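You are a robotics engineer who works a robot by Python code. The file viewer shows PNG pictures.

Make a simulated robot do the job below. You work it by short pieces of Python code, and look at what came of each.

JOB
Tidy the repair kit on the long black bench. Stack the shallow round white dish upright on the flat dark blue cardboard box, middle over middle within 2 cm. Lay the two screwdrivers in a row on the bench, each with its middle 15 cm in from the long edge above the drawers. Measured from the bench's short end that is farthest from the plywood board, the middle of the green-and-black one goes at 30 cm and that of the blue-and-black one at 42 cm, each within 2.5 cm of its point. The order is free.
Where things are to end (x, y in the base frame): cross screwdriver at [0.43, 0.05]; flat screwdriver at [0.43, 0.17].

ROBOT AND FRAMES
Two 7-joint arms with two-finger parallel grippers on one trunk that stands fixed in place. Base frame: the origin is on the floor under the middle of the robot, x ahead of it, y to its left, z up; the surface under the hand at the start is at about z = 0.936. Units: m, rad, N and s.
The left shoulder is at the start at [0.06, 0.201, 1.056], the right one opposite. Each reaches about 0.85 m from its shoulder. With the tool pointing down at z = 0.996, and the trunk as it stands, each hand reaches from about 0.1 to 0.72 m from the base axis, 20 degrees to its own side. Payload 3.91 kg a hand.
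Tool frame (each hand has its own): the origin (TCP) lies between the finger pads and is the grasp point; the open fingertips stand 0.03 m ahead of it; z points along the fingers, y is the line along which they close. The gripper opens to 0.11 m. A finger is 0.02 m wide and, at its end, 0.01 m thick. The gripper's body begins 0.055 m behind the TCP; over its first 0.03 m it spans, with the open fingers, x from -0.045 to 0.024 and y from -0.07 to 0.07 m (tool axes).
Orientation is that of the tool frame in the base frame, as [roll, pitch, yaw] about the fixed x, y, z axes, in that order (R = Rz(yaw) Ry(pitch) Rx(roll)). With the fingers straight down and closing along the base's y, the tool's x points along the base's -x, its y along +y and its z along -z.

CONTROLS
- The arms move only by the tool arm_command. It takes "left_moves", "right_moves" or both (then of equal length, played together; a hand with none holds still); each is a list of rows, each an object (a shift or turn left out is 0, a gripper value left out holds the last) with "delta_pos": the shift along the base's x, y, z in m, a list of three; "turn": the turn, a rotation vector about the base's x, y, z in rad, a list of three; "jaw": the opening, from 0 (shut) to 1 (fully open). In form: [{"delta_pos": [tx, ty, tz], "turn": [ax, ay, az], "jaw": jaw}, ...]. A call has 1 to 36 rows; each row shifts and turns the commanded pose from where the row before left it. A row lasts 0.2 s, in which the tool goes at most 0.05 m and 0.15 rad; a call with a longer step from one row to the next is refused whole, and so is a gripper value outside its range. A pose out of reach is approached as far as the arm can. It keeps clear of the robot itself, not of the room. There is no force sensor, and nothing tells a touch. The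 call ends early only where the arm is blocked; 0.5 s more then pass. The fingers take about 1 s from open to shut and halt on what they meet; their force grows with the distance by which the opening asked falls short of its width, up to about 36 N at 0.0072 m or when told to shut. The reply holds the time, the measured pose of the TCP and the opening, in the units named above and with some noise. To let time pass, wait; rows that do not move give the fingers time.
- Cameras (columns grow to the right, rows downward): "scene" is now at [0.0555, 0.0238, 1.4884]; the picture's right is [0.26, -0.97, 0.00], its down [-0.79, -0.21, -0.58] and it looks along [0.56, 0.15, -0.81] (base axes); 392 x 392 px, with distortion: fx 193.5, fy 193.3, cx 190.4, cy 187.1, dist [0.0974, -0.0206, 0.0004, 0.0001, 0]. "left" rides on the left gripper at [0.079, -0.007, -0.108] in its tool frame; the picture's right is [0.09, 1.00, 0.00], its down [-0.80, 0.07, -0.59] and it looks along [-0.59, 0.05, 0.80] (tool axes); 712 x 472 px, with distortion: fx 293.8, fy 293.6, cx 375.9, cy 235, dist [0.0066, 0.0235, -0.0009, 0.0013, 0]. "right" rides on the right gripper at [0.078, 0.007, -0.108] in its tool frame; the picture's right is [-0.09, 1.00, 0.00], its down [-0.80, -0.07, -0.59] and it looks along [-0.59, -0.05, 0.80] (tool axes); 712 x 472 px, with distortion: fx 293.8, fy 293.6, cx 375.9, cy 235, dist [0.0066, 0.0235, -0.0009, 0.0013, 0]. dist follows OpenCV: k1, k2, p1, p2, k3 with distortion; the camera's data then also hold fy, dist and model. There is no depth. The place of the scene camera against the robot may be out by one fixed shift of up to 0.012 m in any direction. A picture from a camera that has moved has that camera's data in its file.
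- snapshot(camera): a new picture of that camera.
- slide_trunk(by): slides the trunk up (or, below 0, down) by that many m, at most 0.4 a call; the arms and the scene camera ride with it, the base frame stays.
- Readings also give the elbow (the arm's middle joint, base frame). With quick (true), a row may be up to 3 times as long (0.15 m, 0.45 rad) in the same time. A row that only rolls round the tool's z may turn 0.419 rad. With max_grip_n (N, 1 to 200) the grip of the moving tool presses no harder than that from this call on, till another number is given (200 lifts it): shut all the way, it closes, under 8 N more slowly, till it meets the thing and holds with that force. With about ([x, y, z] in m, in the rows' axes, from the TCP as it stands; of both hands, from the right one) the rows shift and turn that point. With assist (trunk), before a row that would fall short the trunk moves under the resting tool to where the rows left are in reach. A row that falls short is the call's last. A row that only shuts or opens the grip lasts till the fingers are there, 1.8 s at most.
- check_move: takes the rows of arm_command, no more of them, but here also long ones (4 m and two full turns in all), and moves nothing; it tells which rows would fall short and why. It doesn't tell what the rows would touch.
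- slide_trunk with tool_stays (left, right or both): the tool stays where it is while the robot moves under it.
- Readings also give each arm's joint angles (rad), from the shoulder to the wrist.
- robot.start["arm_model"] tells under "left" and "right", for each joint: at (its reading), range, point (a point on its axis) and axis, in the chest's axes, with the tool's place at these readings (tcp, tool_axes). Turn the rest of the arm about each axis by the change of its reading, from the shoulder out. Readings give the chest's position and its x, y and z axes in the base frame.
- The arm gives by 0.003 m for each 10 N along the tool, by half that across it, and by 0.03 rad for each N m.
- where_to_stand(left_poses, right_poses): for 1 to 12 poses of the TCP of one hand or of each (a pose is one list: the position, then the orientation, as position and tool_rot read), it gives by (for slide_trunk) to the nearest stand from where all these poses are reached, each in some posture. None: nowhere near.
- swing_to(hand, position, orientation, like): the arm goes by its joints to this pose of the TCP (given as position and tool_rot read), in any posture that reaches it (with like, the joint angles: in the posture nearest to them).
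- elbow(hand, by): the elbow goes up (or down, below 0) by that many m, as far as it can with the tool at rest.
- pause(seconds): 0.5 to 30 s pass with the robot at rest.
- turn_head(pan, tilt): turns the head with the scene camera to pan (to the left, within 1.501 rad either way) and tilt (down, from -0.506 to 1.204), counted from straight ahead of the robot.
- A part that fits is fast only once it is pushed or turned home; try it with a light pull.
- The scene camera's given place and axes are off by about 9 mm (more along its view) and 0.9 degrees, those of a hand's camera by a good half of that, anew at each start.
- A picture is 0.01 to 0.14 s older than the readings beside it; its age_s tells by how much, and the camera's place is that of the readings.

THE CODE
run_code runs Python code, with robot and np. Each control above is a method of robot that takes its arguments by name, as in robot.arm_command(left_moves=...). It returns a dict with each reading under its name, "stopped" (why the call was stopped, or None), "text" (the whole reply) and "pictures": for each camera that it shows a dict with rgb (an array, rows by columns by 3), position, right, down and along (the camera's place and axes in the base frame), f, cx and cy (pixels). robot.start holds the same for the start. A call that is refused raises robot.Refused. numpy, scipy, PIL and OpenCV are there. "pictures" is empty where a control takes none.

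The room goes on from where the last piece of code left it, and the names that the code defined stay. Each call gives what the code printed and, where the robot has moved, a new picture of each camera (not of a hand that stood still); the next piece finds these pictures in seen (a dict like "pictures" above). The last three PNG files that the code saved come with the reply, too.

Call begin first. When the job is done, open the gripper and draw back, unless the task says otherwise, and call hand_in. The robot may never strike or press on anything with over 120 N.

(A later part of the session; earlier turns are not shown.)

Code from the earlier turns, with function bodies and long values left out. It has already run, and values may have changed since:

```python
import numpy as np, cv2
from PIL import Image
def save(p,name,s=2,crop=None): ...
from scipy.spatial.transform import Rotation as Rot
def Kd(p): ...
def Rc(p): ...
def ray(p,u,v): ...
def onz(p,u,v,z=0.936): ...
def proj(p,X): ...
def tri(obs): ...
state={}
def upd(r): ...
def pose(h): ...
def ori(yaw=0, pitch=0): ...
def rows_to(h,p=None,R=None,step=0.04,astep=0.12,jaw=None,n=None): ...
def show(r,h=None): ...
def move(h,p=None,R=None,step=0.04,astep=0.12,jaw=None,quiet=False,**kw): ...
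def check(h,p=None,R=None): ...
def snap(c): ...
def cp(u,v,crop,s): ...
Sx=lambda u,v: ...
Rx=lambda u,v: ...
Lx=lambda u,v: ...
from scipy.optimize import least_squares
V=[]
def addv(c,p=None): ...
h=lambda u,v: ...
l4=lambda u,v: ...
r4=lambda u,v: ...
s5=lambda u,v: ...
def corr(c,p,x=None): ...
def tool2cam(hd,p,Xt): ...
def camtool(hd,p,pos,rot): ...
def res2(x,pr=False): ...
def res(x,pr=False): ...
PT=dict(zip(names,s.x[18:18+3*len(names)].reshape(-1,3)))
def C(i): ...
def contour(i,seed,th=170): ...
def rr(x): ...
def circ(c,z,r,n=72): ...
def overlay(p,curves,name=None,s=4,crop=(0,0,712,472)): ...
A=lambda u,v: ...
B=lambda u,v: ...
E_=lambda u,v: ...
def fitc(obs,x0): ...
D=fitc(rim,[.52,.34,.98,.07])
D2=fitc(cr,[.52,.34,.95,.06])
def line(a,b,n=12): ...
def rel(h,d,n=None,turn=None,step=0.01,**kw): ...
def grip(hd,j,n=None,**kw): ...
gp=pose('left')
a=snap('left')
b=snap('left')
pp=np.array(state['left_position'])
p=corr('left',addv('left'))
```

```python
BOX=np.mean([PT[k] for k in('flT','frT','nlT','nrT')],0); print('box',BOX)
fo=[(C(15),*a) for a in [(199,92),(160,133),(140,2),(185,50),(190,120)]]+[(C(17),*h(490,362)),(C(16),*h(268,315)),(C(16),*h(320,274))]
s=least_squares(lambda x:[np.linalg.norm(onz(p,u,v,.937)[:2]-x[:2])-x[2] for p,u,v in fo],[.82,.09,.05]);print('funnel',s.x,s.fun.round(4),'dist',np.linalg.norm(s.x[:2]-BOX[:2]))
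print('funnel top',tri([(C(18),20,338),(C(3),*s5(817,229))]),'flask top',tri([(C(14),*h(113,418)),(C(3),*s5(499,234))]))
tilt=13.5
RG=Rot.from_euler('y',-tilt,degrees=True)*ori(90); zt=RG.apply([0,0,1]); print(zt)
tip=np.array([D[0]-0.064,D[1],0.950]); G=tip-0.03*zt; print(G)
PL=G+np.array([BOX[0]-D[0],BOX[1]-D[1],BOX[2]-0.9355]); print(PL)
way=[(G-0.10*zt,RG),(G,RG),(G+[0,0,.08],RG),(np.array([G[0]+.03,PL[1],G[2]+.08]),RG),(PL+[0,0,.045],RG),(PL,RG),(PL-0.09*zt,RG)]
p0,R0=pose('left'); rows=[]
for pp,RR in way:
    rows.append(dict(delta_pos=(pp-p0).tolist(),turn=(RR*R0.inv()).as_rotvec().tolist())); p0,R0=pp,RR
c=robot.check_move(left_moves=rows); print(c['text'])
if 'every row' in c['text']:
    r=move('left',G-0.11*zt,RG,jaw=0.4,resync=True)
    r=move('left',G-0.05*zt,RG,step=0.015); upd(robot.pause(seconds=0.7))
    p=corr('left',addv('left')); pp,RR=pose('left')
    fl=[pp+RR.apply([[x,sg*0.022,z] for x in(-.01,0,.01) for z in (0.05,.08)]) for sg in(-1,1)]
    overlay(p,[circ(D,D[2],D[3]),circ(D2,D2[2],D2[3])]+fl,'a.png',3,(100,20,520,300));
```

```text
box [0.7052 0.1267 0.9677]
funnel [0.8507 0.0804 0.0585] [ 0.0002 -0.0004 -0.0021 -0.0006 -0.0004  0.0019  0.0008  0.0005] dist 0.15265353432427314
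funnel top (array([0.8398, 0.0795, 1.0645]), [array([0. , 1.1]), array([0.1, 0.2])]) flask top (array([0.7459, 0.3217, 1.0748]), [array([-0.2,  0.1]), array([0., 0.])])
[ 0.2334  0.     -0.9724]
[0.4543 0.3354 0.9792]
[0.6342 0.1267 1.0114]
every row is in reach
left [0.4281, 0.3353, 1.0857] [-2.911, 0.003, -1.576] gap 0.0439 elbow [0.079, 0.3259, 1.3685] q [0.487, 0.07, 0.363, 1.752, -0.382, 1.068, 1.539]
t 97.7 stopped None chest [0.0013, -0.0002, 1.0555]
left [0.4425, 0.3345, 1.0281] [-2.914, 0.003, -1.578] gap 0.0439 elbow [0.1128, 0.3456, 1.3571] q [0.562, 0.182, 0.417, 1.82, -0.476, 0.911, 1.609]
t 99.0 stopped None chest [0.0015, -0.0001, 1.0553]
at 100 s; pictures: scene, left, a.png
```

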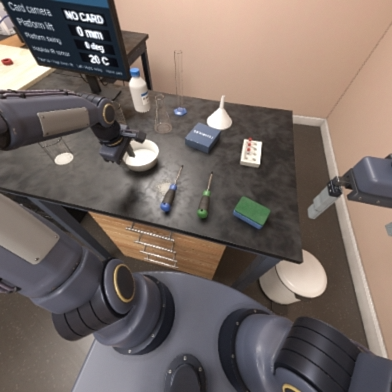

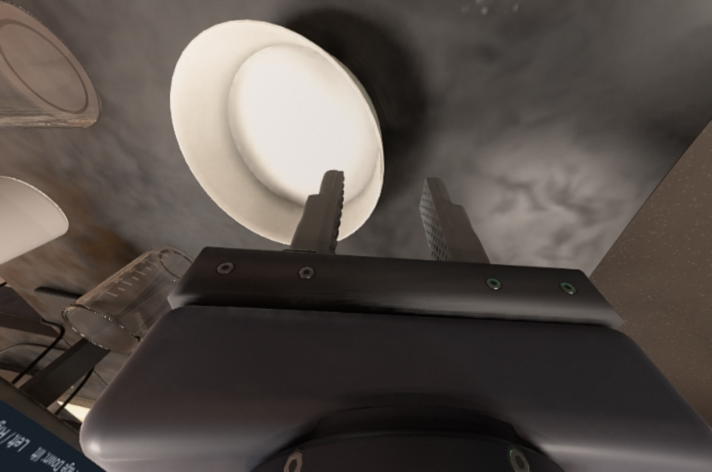

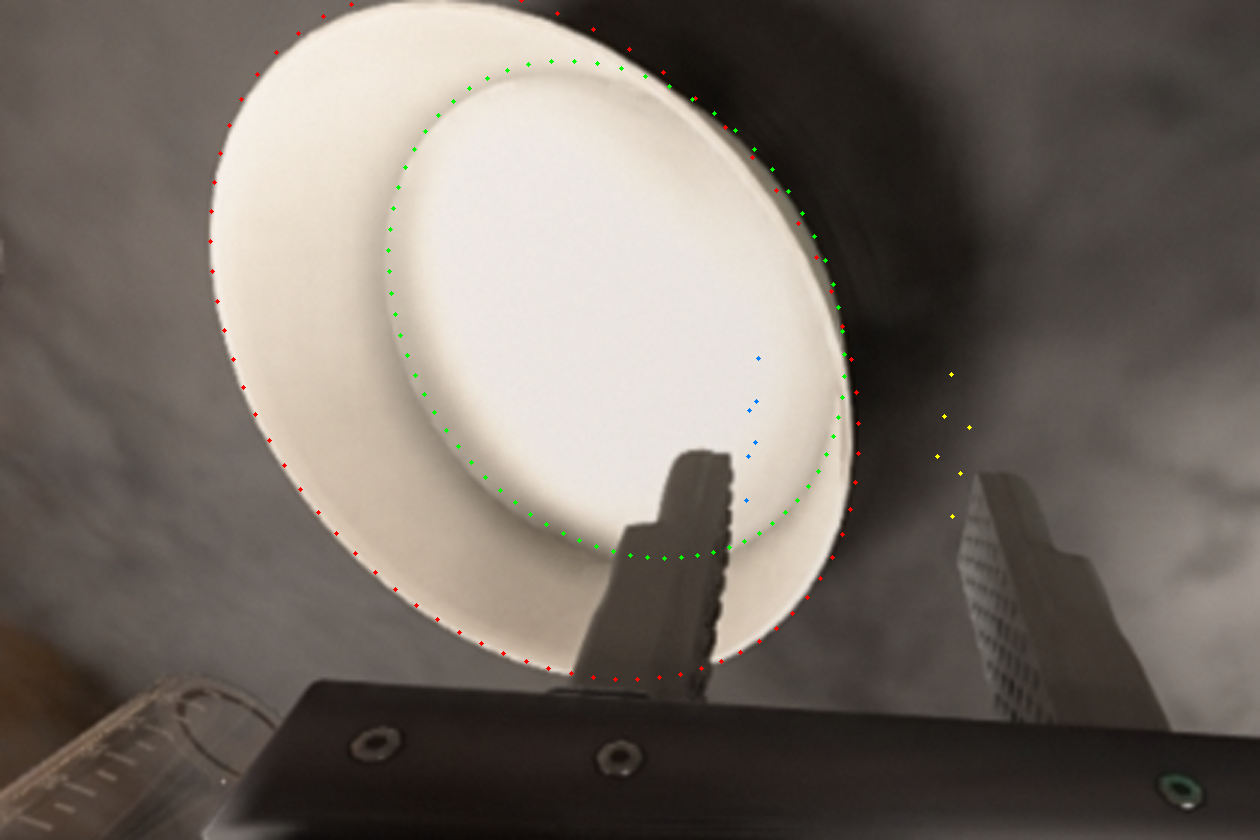

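```python
pp=np.array(state['left_position'])
r=rel('left',G+[0.0007,0.001,0]-pp,step=0.008)
upd(robot.pause(seconds=0.5))
p=corr('left',addv('left')); print(state['left_position'])
overlay(p,[circ(D,D[2],D[3]),circ(D2,D2[2],D2[3])],'a.png',3,(80,0,520,300));
```

```text
left [0.4537, 0.3374, 0.9793] [-2.914, 0.003, -1.578] gap 0.0439 elbow [0.1419, 0.3617, 1.3422] q [0.548, 0.291, 0.368, 1.848, -0.564, 0.785, 1.669]
t 101.5 stopped None chest [0.0015, -0.0001, 1.0553]
[0.4535, 0.3372, 0.9796]
at 102 s; pictures: scene, left, a.png
```

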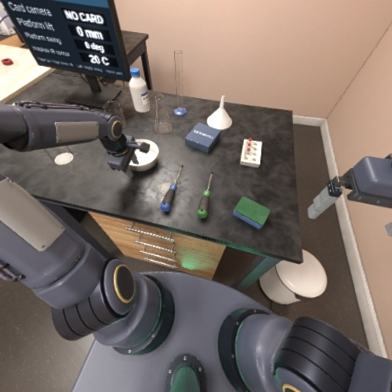

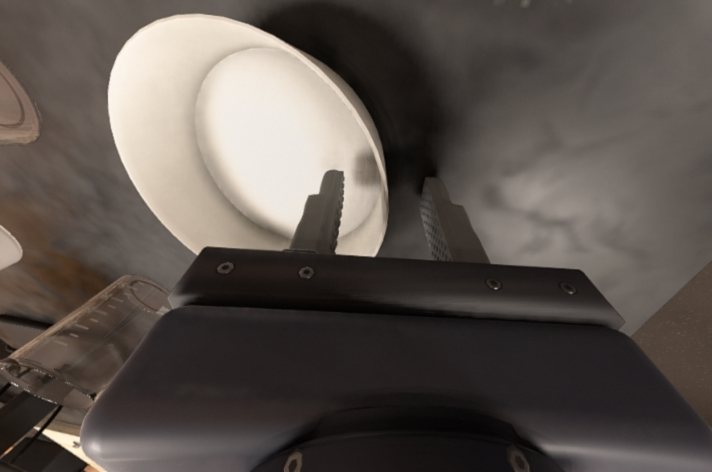

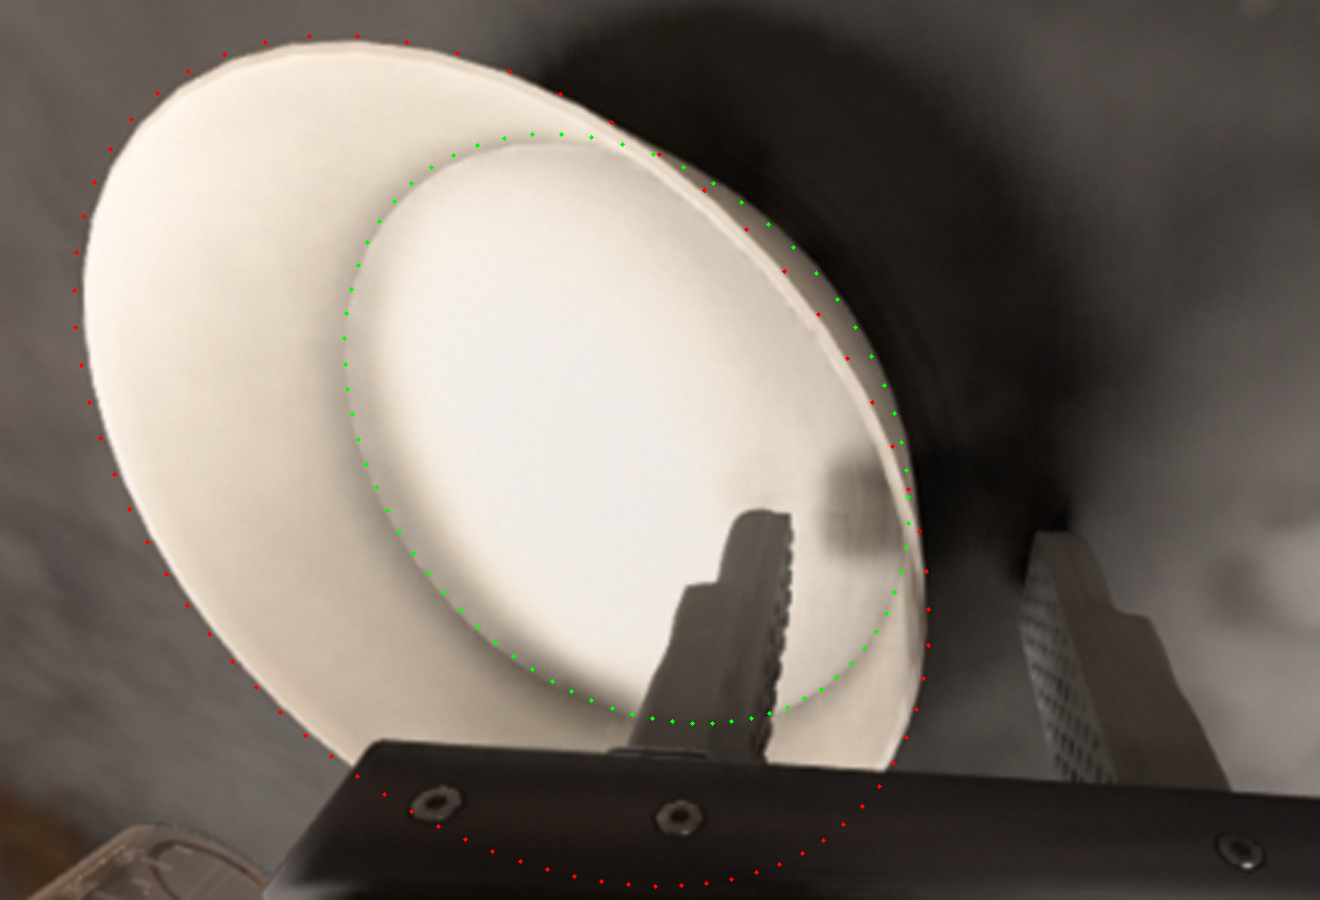

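```python
grip('left',0.1,25)
grip('left',0,25); upd(robot.pause(seconds=0.7)); gp=pose('left'); print(gp[0],state['left_finger_gap'])
p=corr('left',addv('left'))
overlay(p,[circ(D,D[2],D[3]),circ(D2,D2[2],D2[3])],'a.png',2.5,(80,0,520,300));
def held(X):
    pp,RR=pose('left'); return pp+(RR*gp[1].inv()).apply(X-gp[0])
r=rel('left',[0,0,0.02],step=0.005); upd(robot.pause(seconds=0.7))
p=corr('left',addv('left'))
overlay(p,[held(circ(D,D[2],D[3])),held(circ(D2,D2[2],D2[3]))],'b.png',2.5,(80,0,520,300));
```

```text
left [0.4536, 0.3375, 0.9797] [-2.914, 0.003, -1.58] gap 0.0108 elbow [0.1419, 0.3617, 1.3422] q [0.548, 0.291, 0.367, 1.848, -0.562, 0.787, 1.667]
t 103.5 stopped None chest [0.0014, -0.0001, 1.0553]
left [0.4548, 0.3372, 0.9781] [-2.905, -0.002, -1.578] gap 0.0041 elbow [0.1414, 0.36, 1.3462] q [0.552, 0.288, 0.368, 1.854, -0.557, 0.777, 1.663]
t 104.6 stopped None chest [0.0013, -0.0002, 1.0553]
[0.4548 0.3372 0.9781] 0.0041
left [0.4547, 0.3382, 0.9973] [-2.911, 0.001, -1.578] gap 0.0041 elbow [0.1316, 0.3576, 1.3511] q [0.545, 0.26, 0.379, 1.822, -0.527, 0.838, 1.641]
t 106.5 stopped None chest [0.0014, -0.0001, 1.0553]
at 107 s; pictures: scene, left, a.png, b.png
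```

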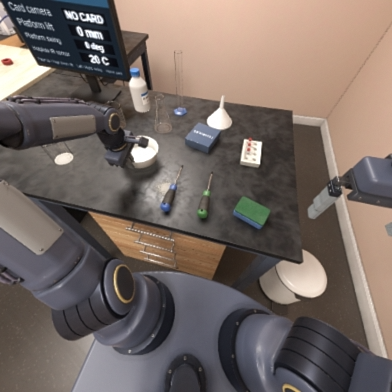

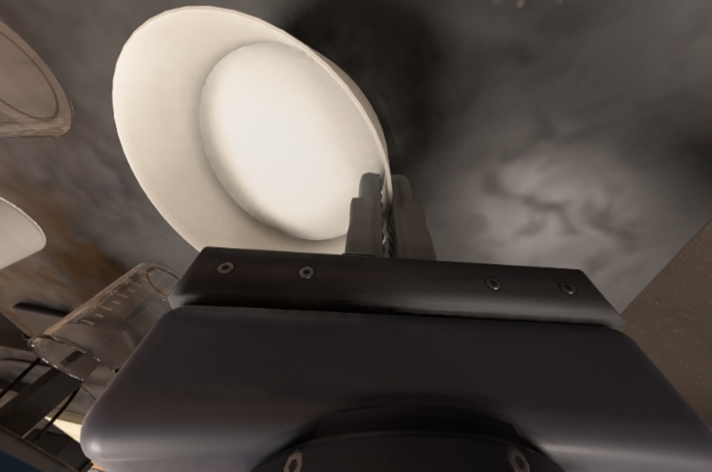

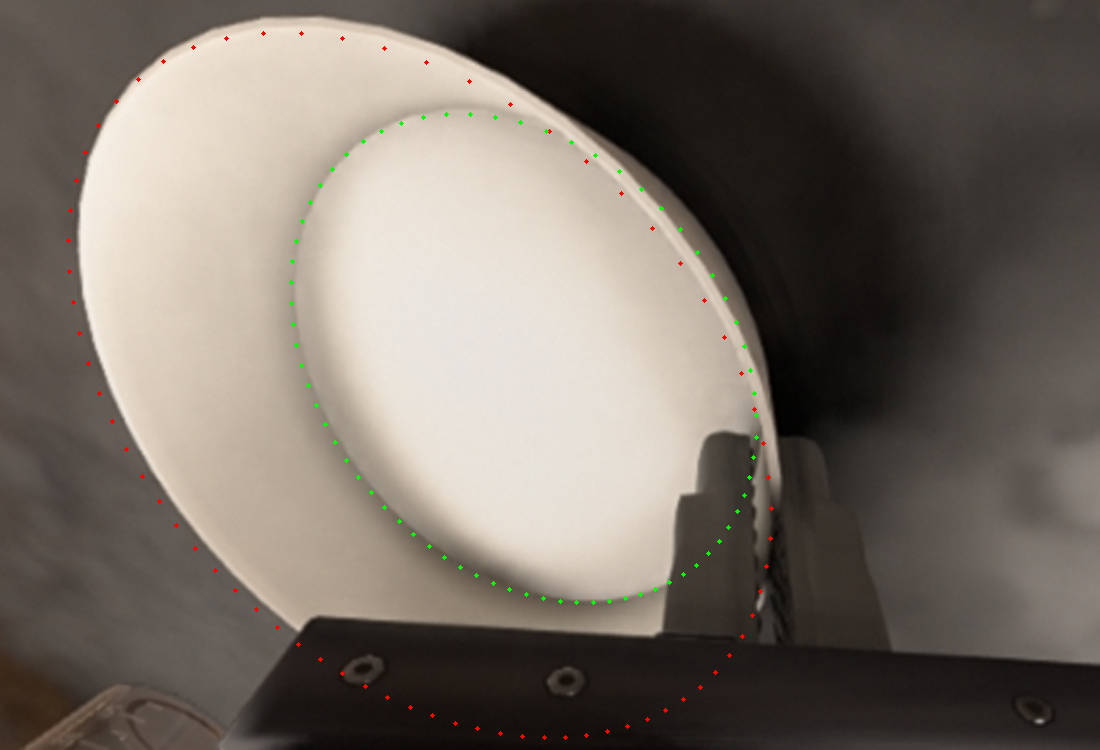

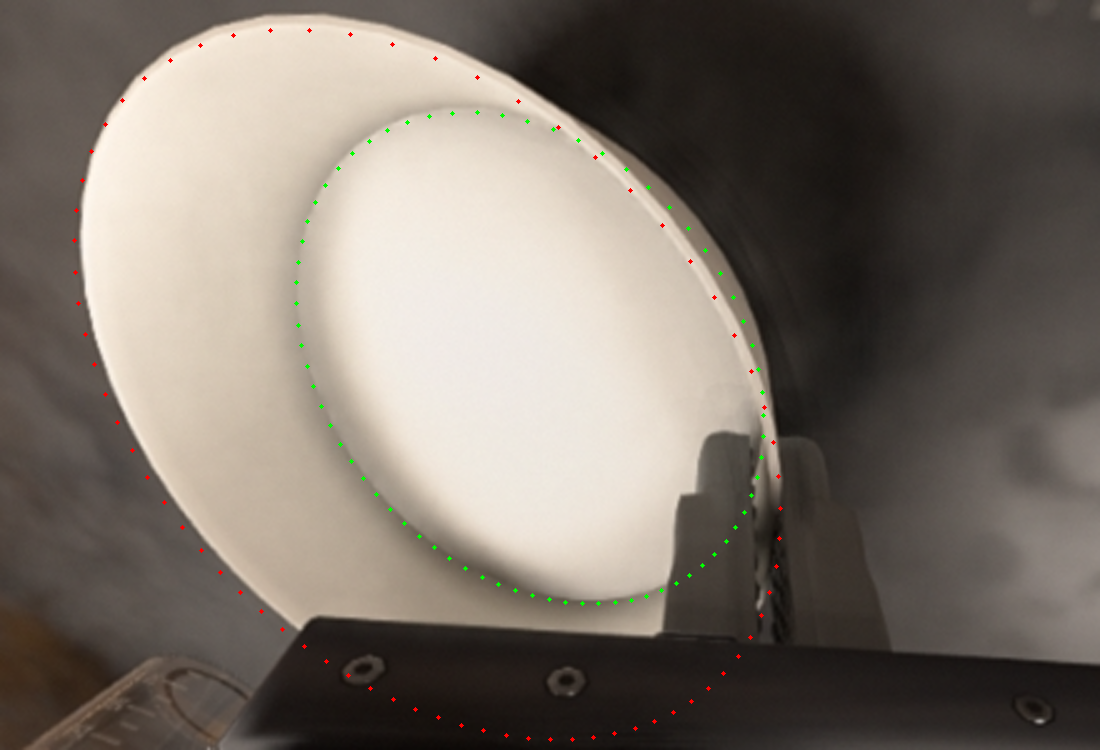

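```python
def fitdish(p,rimuv,cruv,x0,rr=0.0718,rc=0.0600,H=0.0415):
    def f(x):
        n=np.array([x[3],x[4],1.]);n/=np.linalg.norm(n); out=[]
        for uvs,c,r0 in((rimuv,x[:3],rr),(cruv,x[:3]-H*n,rc)):
            for u,v in uvs:
                d=ray(p,u,v);o=p['position'];X=o+d*((c-o)@n)/(d@n); out.append(np.linalg.norm(X-c)-r0)
        return out
    s=least_squares(f,np.r_[x0,0,0]); print(s.x,'rms',np.std(s.fun).round(5)); return s.x
k=lambda L,c,s:[cp(u,v,c,s) for u,v in L]
pb=C(len(V)-1)
x=fitdish(pb,k([(80,240),(100,130),(150,62),(300,14),(400,27),(500,68),(600,143),(680,232),(740,330),(775,440),(110,390),(160,480),(230,570),(295,628)],(80,0),2.5),k([(300,280),(330,180),(400,118),(470,107),(540,118),(320,390),(380,490),(480,572),(590,599),(660,588)],(80,0),2.5),[.525,.335,1.0])
x_before=fitdish(C(len(V)-3),k([(83,290),(135,130),(230,60),(350,41),(500,70),(620,130),(750,232),(850,360),(920,550),(926,650),(888,768),(130,500),(230,650),(352,762)],(80,0),3),k([(346,350),(400,195),(540,141),(400,530),(530,665),(620,710),(800,705),(895,590)],(80,0),3),[.525,.335,.98])
print(state['left_position'],state['left_tool_rot'])
r=move('left',[0.455,0.337,1.06],RG,step=0.015,resync=True)
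```

```text
[ 0.525   0.3337  0.9977  0.0142 -0.0093] rms 0.00022
[0.5249 0.3353 0.9791 0.0007 0.0082] rms 0.00035
[0.4548, 0.338, 0.9974] [-2.911, 0.001, -1.578]
left [0.4567, 0.3361, 1.0596] [-2.905, 0.003, -1.569] gap 0.0041 elbow [0.1112, 0.3422, 1.3606] q [0.513, 0.175, 0.403, 1.724, -0.452, 1.007, 1.599]
t 108.7 stopped None chest [0.0014, -0.0002, 1.0553]
at 109 s; pictures: scene, left
```

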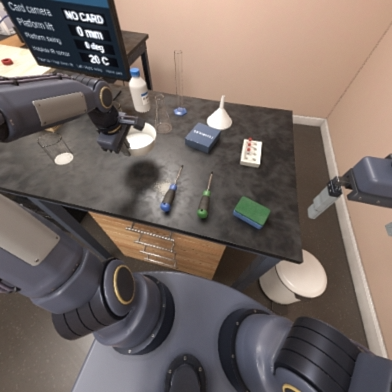

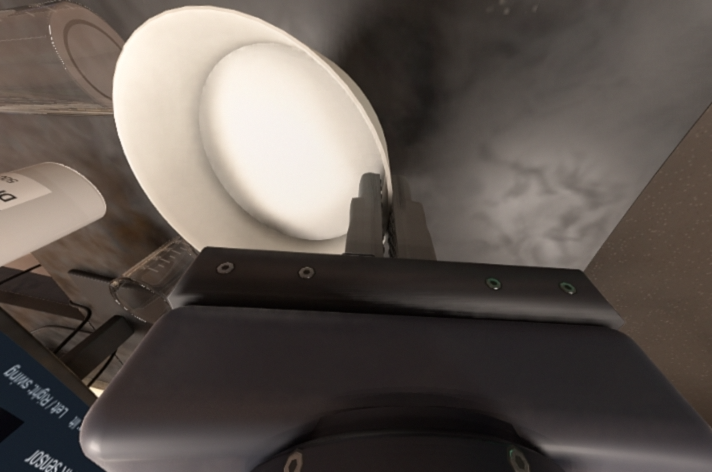

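```python
r=move('left',[0.48,0.131,1.065],RG,step=0.025)
upd(robot.pause(seconds=0.5))
bx=[np.vstack([line(PT[a],PT[b],6) for a,b in(('nrT','nlT'),('nlT','flT'),('flT','frT'),('frT','nrT'))])]
p=corr('left',addv('left')); overlay(p,bx,'a.png',2,(0,0,520,300))
sc=corr('scene',snap('scene')); overlay(sc,bx,'s.png',6,(140,80,280,200));
```

```text
left [0.48, 0.128, 1.0649] [-2.905, 0.005, -1.569] gap 0.0041 elbow [0.1922, 0.3119, 1.3448] q [0.033, 0.401, 0.518, 1.691, -0.691, 1.126, 2.288]
t 111.0 stopped None chest [0.0018, -0.0007, 1.0546]
at 111 s; pictures: scene, left, a.png, s.png
```

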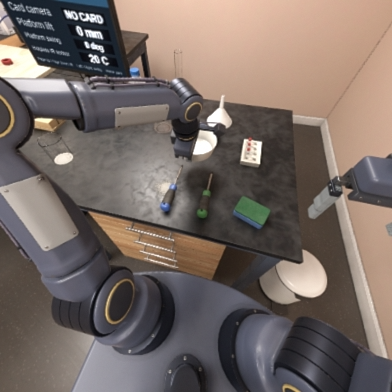

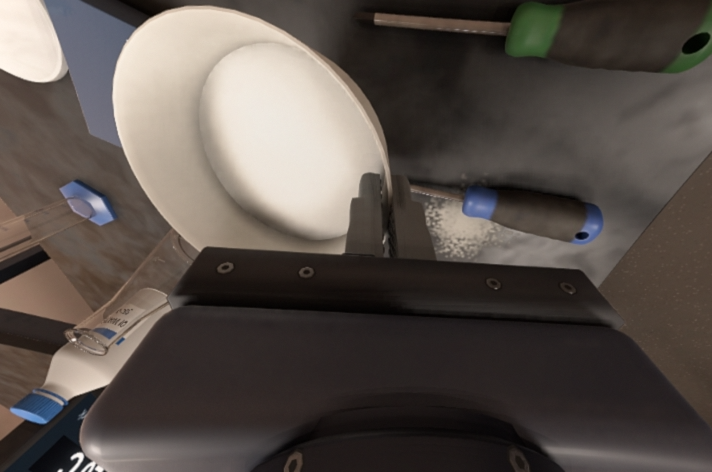

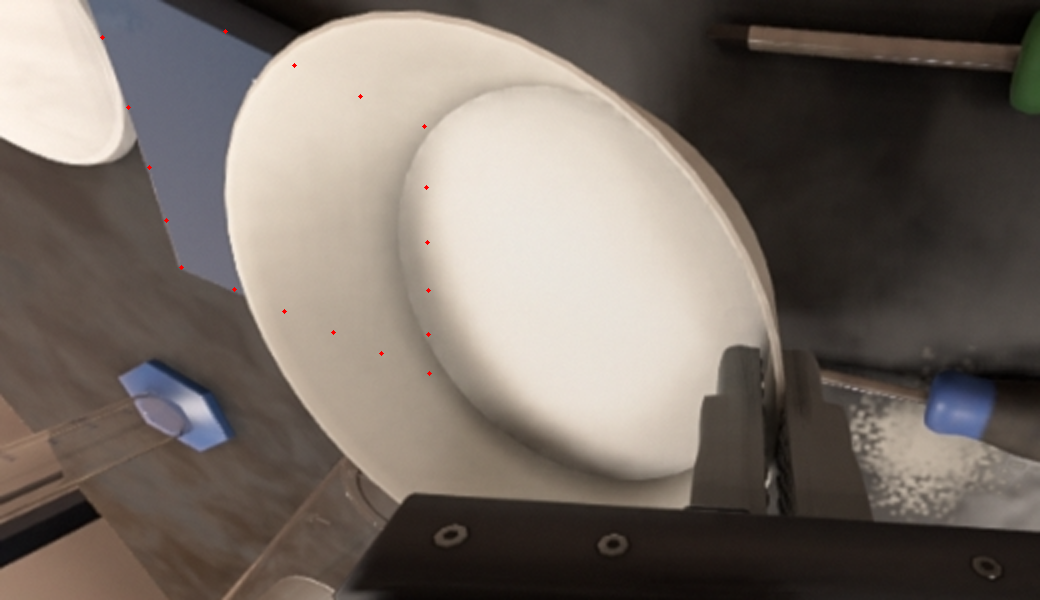

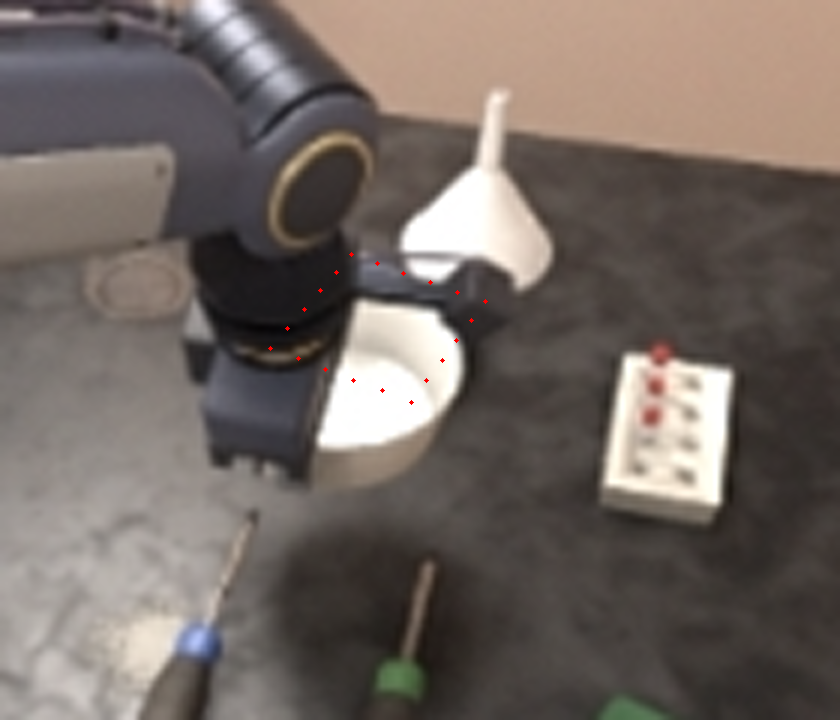

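```python
print('wall foot',onz(corr('scene',V[9][1]),352,260,0),onz(corr('scene',V[9][1]),325,140,0))
pr_=[0.52,-0.15,1.07]; Rr=ori(55,-35)
c=check('right',pr_,Rr)
if 'every row' in c['text']:
    r=move('right',pr_,Rr,resync=True,step=0.03,astep=0.1)
    PL=np.array([BOX[0]-0.0702,BOX[1]+0.0043,1.0113])
    r=move('left',PL+[0,0,0.04],RG,step=0.02); upd(robot.pause(seconds=0.7))
    p=corr('right',addv('right')); overlay(p,bx,'a.png',3,(200,50,560,300))
```

```text
wall foot [ 0.7811 -1.0168  0.    ] [ 2.1274 -1.0035  0.    ]
every row is in reach
right [0.5226, -0.1475, 1.0715] [3.141, 0.607, -2.179] gap 0.1101 elbow [0.1677, -0.2531, 1.3713] q [-0.494, 0.382, -0.564, 1.669, 0.487, 0.855, -1.295]
t 114.3 stopped None chest [0.0028, -0.0001, 1.0549]
left [0.6343, 0.1296, 1.0507] [-2.907, 0.0, -1.568] gap 0.0041 elbow [0.3084, 0.2759, 1.2725] q [-0.023, 0.822, 0.475, 1.04, -0.782, 1.297, 2.075]
t 116.4 stopped None chest [0.003, -0.0003, 1.0545]
at 117 s; pictures: scene, right, left, a.png
```

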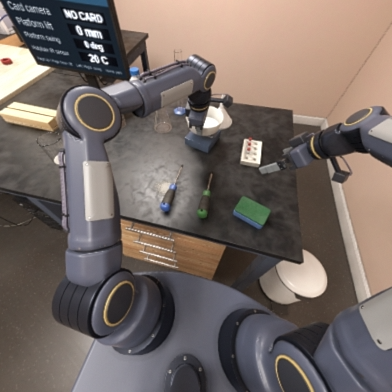

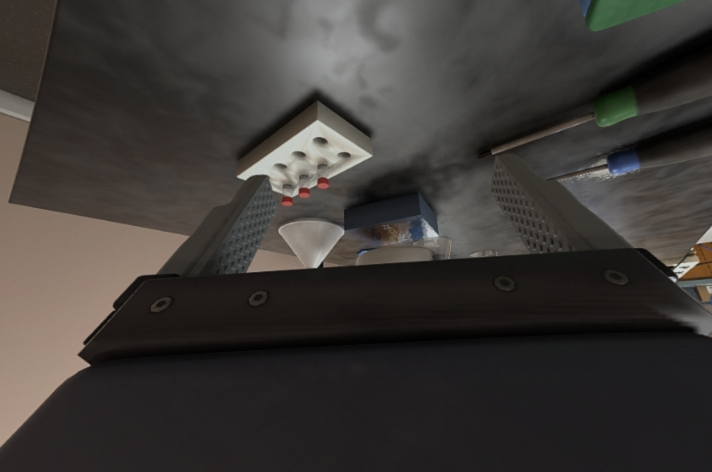

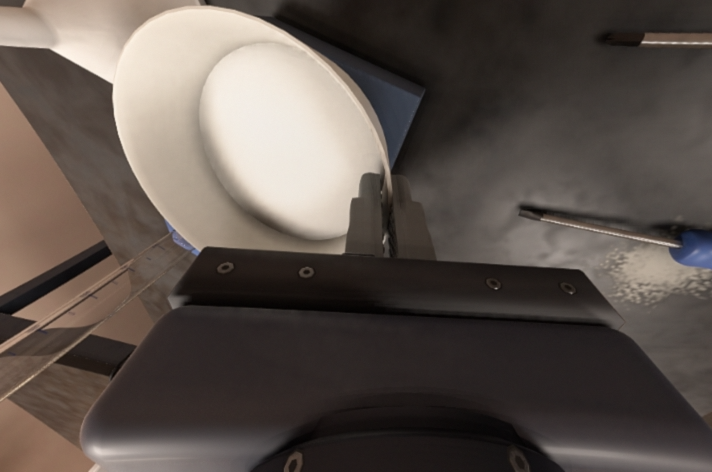

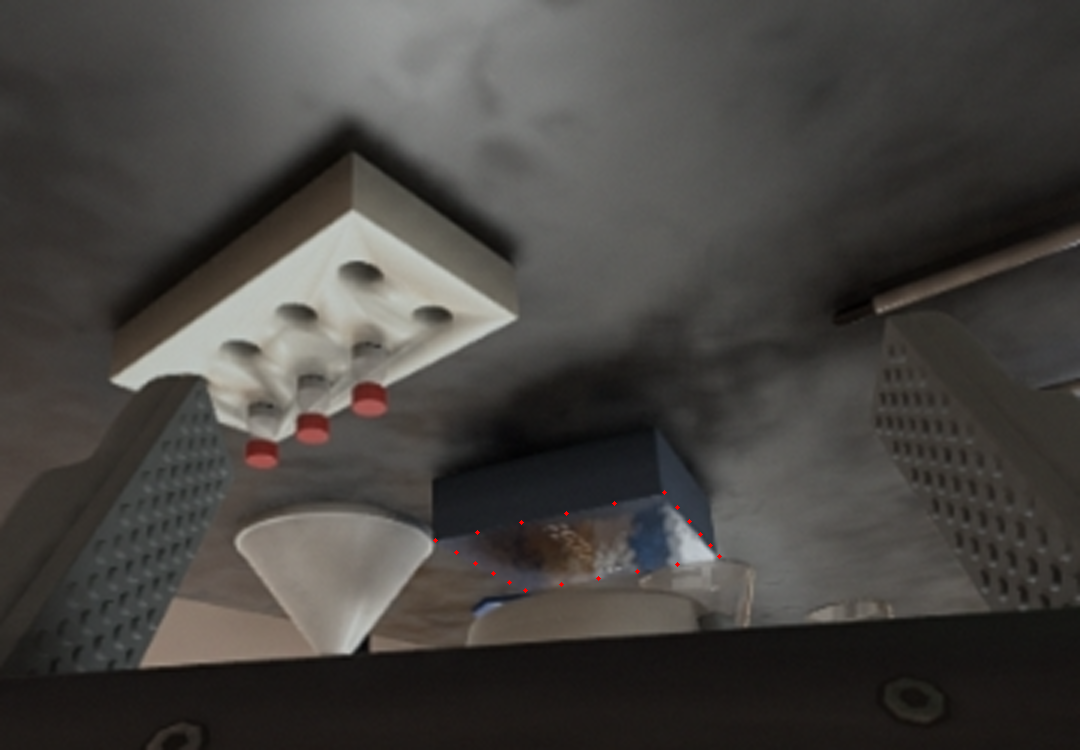

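```python
r=move('right',[0.52,-0.15,1.07],ori(55,-50),astep=0.08)
pp=np.array(state['left_position'])
r=rel('left',PL+[0,0,0.007]-pp,step=0.006); upd(robot.pause(seconds=0.7))
def viewdish():
    pp=np.array(state['left_position']); c=pp+[0.0702,-0.0043,0.0003]; print('dish rim centre',c)
    cur=bx+[circ(c,c[2],.0718,36),circ(c,c[2]-.0436,.061,36)]
    p=corr('right',addv('right')); im=overlay(p,cur,None,6,(310,100,480,210)); Image.fromarray(im[::-1,::-1]).save('a.png')
    p=corr('left',addv('left')); overlay(p,cur,'b.png',2.5,(80,0,520,300))
viewdish()
```

```text
right [0.5229, -0.1478, 1.0718] [3.137, 0.871, -2.184] gap 0.1101 elbow [0.1644, -0.2833, 1.3676] q [-0.286, 0.326, -0.415, 1.791, 0.843, 0.766, -1.672]
t 118.2 stopped None chest [0.0029, -0.0005, 1.0546]
left [0.6353, 0.1328, 1.0196] [-2.905, 0.0, -1.568] gap 0.0041 elbow [0.3142, 0.2781, 1.2671] q [0.0, 0.843, 0.452, 1.098, -0.791, 1.216, 2.094]
t 119.9 stopped None chest [0.0028, -0.0004, 1.0546]
dish rim centre [0.7056 0.1281 1.0197]
at 121 s; pictures: scene, right, left, a.png, b.png
```

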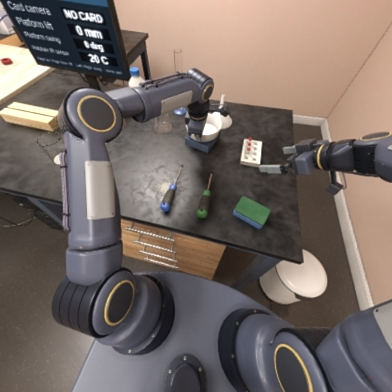

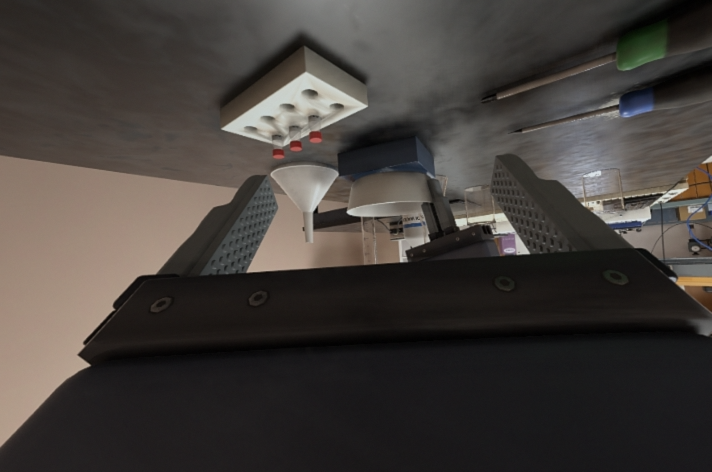

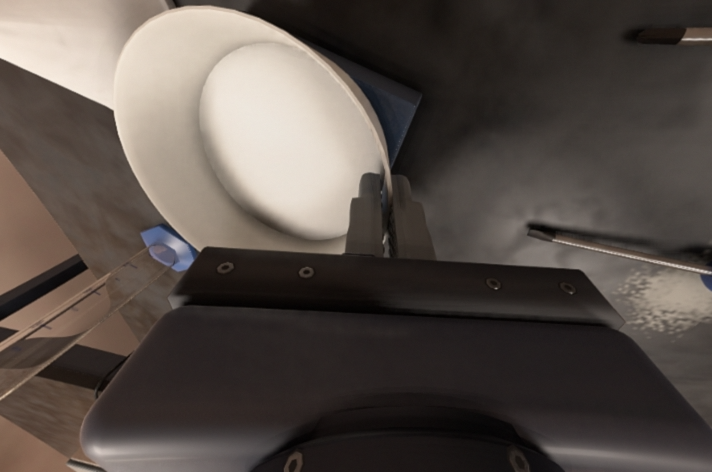

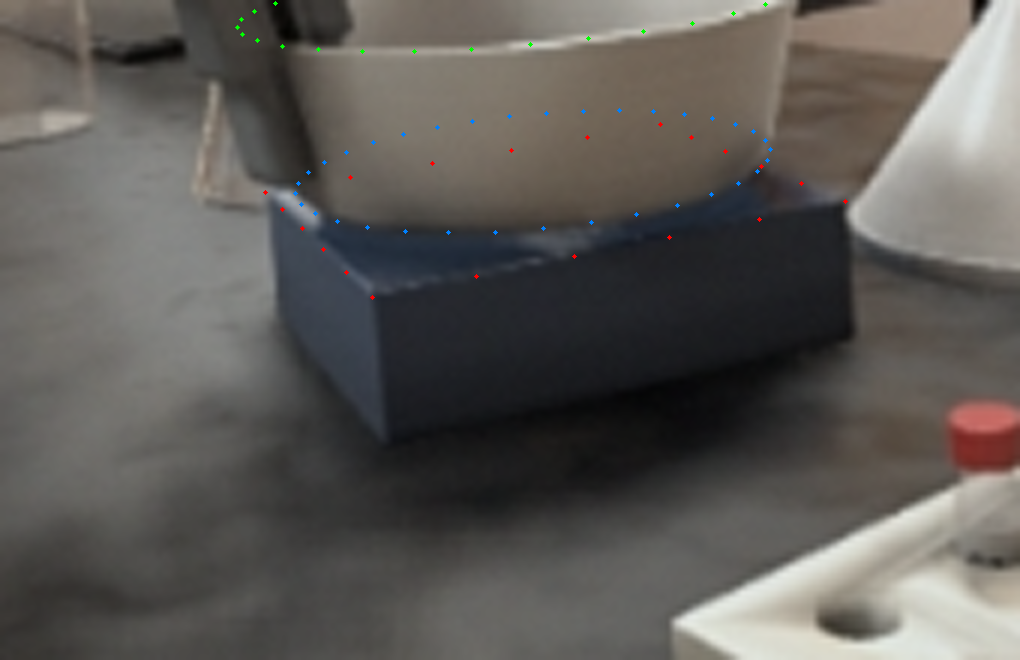

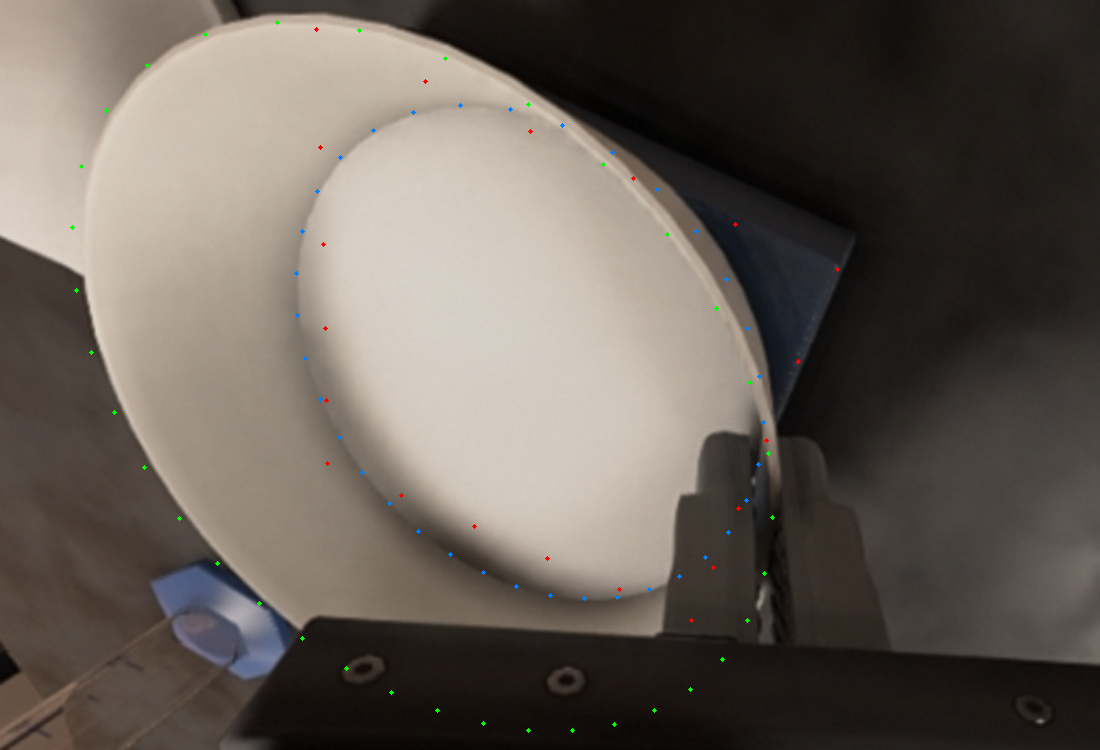

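```python
r=rel('left',[0,-0.001,-0.006],step=0.002); upd(robot.pause(seconds=0.5))
r=rel('left',[0,0,1.0108-state['left_position'][2]],step=0.001); upd(robot.pause(seconds=0.5))
viewdish()
```

```text
left [0.6366, 0.1314, 1.0144] [-2.903, -0.001, -1.568] gap 0.0041 elbow [0.3144, 0.2792, 1.2647] q [0.0, 0.852, 0.449, 1.103, -0.792, 1.201, 2.098]
t 121.6 stopped None chest [0.0028, -0.0004, 1.0546]
left [0.6369, 0.1321, 1.0135] [-2.901, -0.005, -1.568] gap 0.0041 elbow [0.314, 0.2795, 1.2661] q [0.003, 0.85, 0.447, 1.11, -0.792, 1.192, 2.101]
t 123.2 stopped None chest [0.002, -0.0003, 1.0539]
dish rim centre [0.7073 0.1277 1.0139]
at 124 s; pictures: scene, left, a.png, b.png
```

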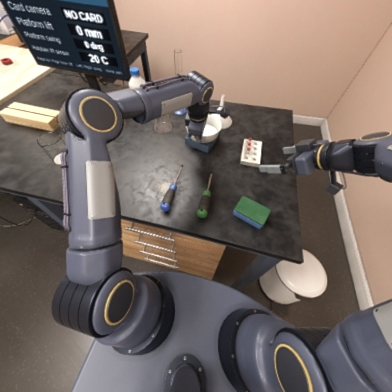

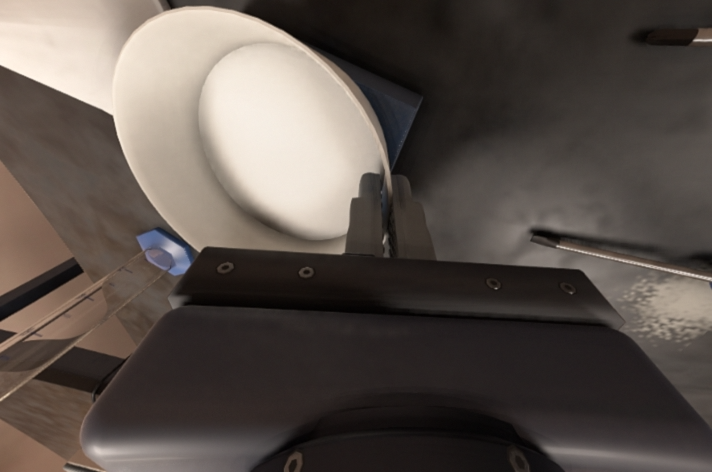

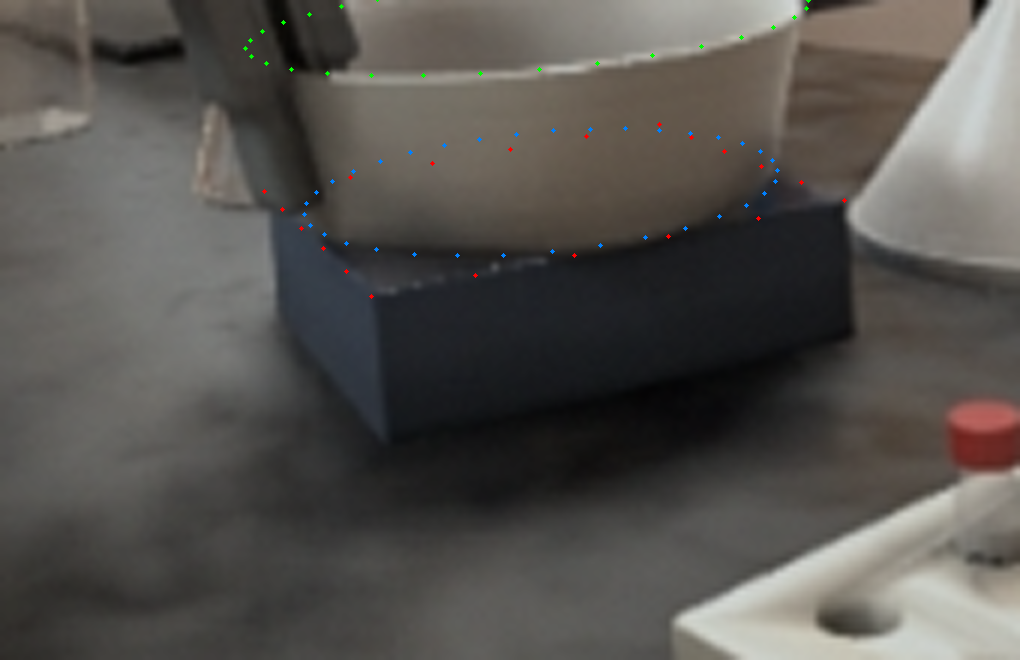

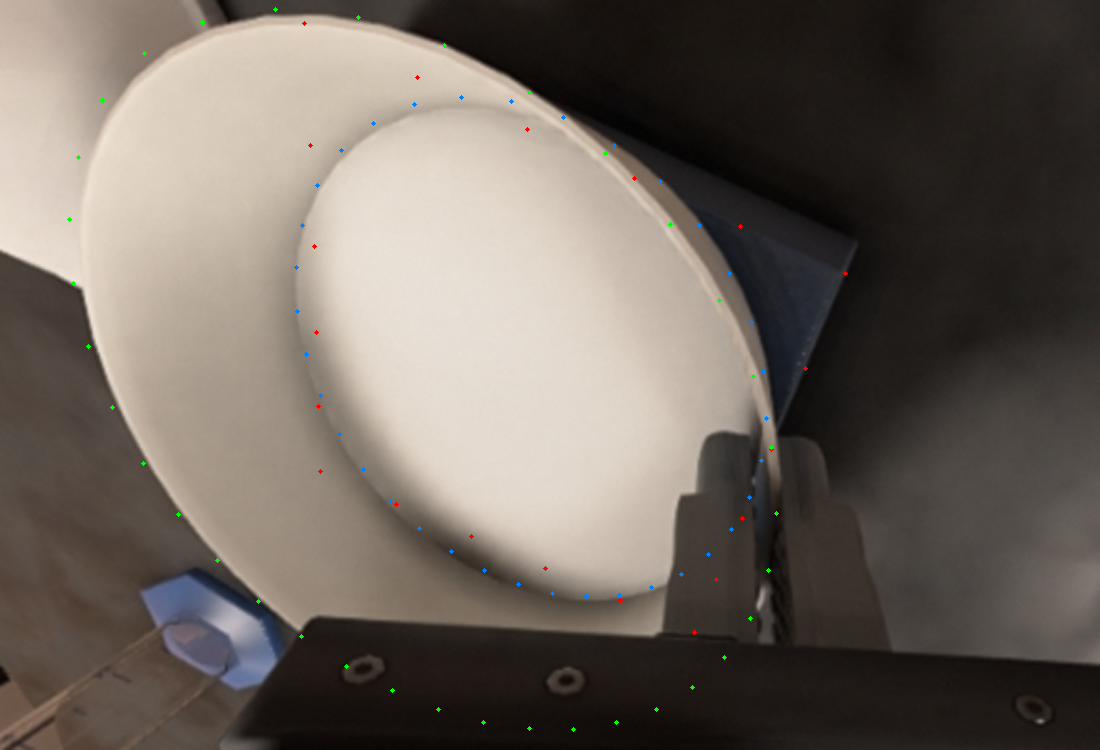

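```python
r=rel('left',[0,0,-0.001])
grip('left',0.09); upd(robot.pause(seconds=0.7)); grip('left',0.3); upd(robot.pause(seconds=0.7))
viewdish()
```

```text
left [0.6371, 0.132, 1.0135] [-2.902, -0.002, -1.569] gap 0.0039 elbow [0.3171, 0.2792, 1.263] q [0.002, 0.852, 0.447, 1.105, -0.792, 1.197, 2.098]
t 124.0 stopped None chest [0.002, -0.0003, 1.0538]
left [0.6379, 0.1305, 1.0085] [-2.905, 0.003, -1.572] gap 0.01 elbow [0.3157, 0.2782, 1.2632] q [0.0, 0.857, 0.442, 1.108, -0.796, 1.194, 2.101]
t 125.1 stopped None chest [0.0025, -0.0003, 1.0537]
left [0.6367, 0.1317, 1.0087] [-2.906, 0.003, -1.572] gap 0.0327 elbow [0.3165, 0.2769, 1.2631] q [0.0, 0.857, 0.442, 1.108, -0.796, 1.196, 2.1]
t 126.6 stopped None chest [0.0025, -0.0003, 1.0538]
dish rim centre [0.7069 0.1274 1.0089]
at 127 s; pictures: scene, left, a.png, b.png
```

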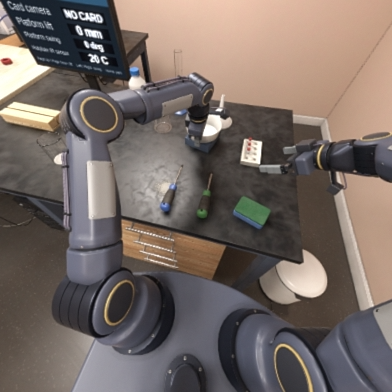

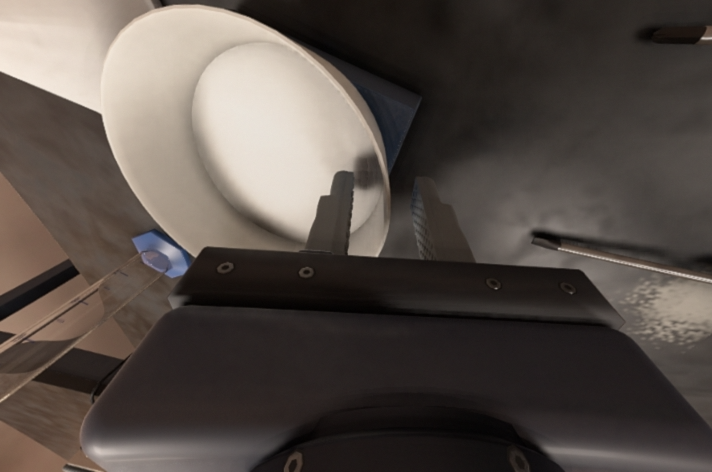

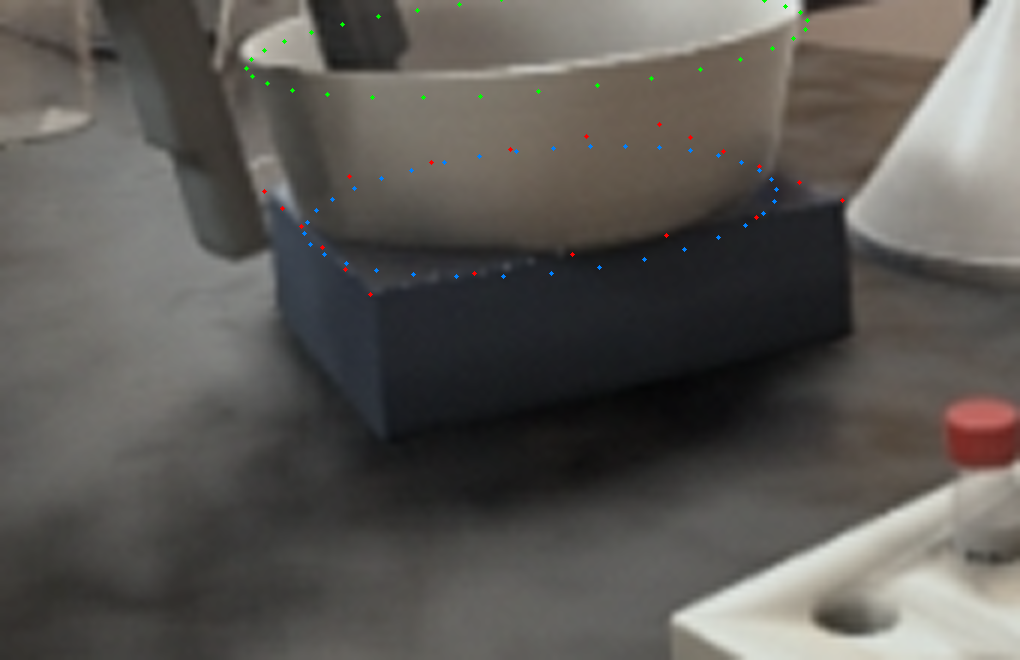

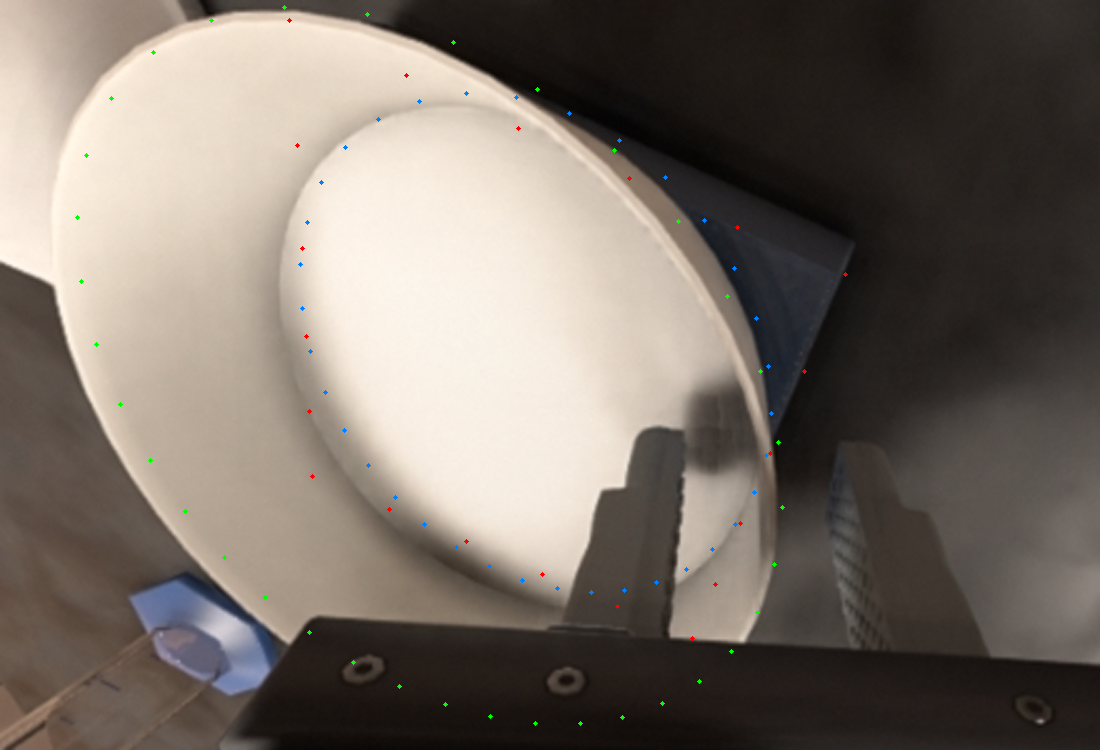

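```python
r=rel('left',-0.07*zt,step=0.012)
r=move('left',[0.60,0.12,1.13],RG,step=0.025); upd(robot.pause(seconds=0.7))
pa=corr('left',addv('left')); save(pa,'a.png',4,(150,0,450,250))
r=move('right',[0.40,-0.22,1.17],ori(20,-10),astep=0.1,resync=True)
c=check('left',[0.62,0.127,1.13],ori(0,-10))
r=move('left',[0.62,0.127,1.13],ori(0,-10),astep=0.1); upd(robot.pause(seconds=0.7))
pb=corr('left',addv('left')); save(pb,'b.png',4,(230,20,530,270))
```

```text
left [0.62, 0.1311, 1.0779] [-2.906, 0.003, -1.572] gap 0.0327 elbow [0.2945, 0.2755, 1.2881] q [-0.028, 0.77, 0.492, 1.065, -0.771, 1.337, 2.08]
t 129.0 stopped None chest [0.003, -0.001, 1.0564]
left [0.6012, 0.1198, 1.1277] [-2.906, 0.003, -1.572] gap 0.0327 elbow [0.2801, 0.2705, 1.3058] q [-0.089, 0.707, 0.494, 1.026, -0.738, 1.442, 2.086]
t 130.1 stopped None chest [0.0029, -0.001, 1.0564]
right [0.3989, -0.2197, 1.1686] [-3.141, 0.176, -2.791] gap 0.1101 elbow [0.0617, -0.3172, 1.3743] q [-0.817, 0.012, -0.564, 1.663, -0.319, 1.384, -0.08]
t 133.7 stopped None chest [0.0026, -0.0011, 1.0564]
every row is in reach
left [0.6209, 0.1257, 1.1302] [-3.141, 0.178, 3.14] gap 0.0327 elbow [0.3147, 0.267, 1.2677] q [-0.033, 0.848, 0.707, 0.82, -0.899, 1.616, 0.478]
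t 137.3 stopped None chest [0.0014, -0.0008, 1.0551]
at 138 s; pictures: scene, right, left, a.png, b.png
```

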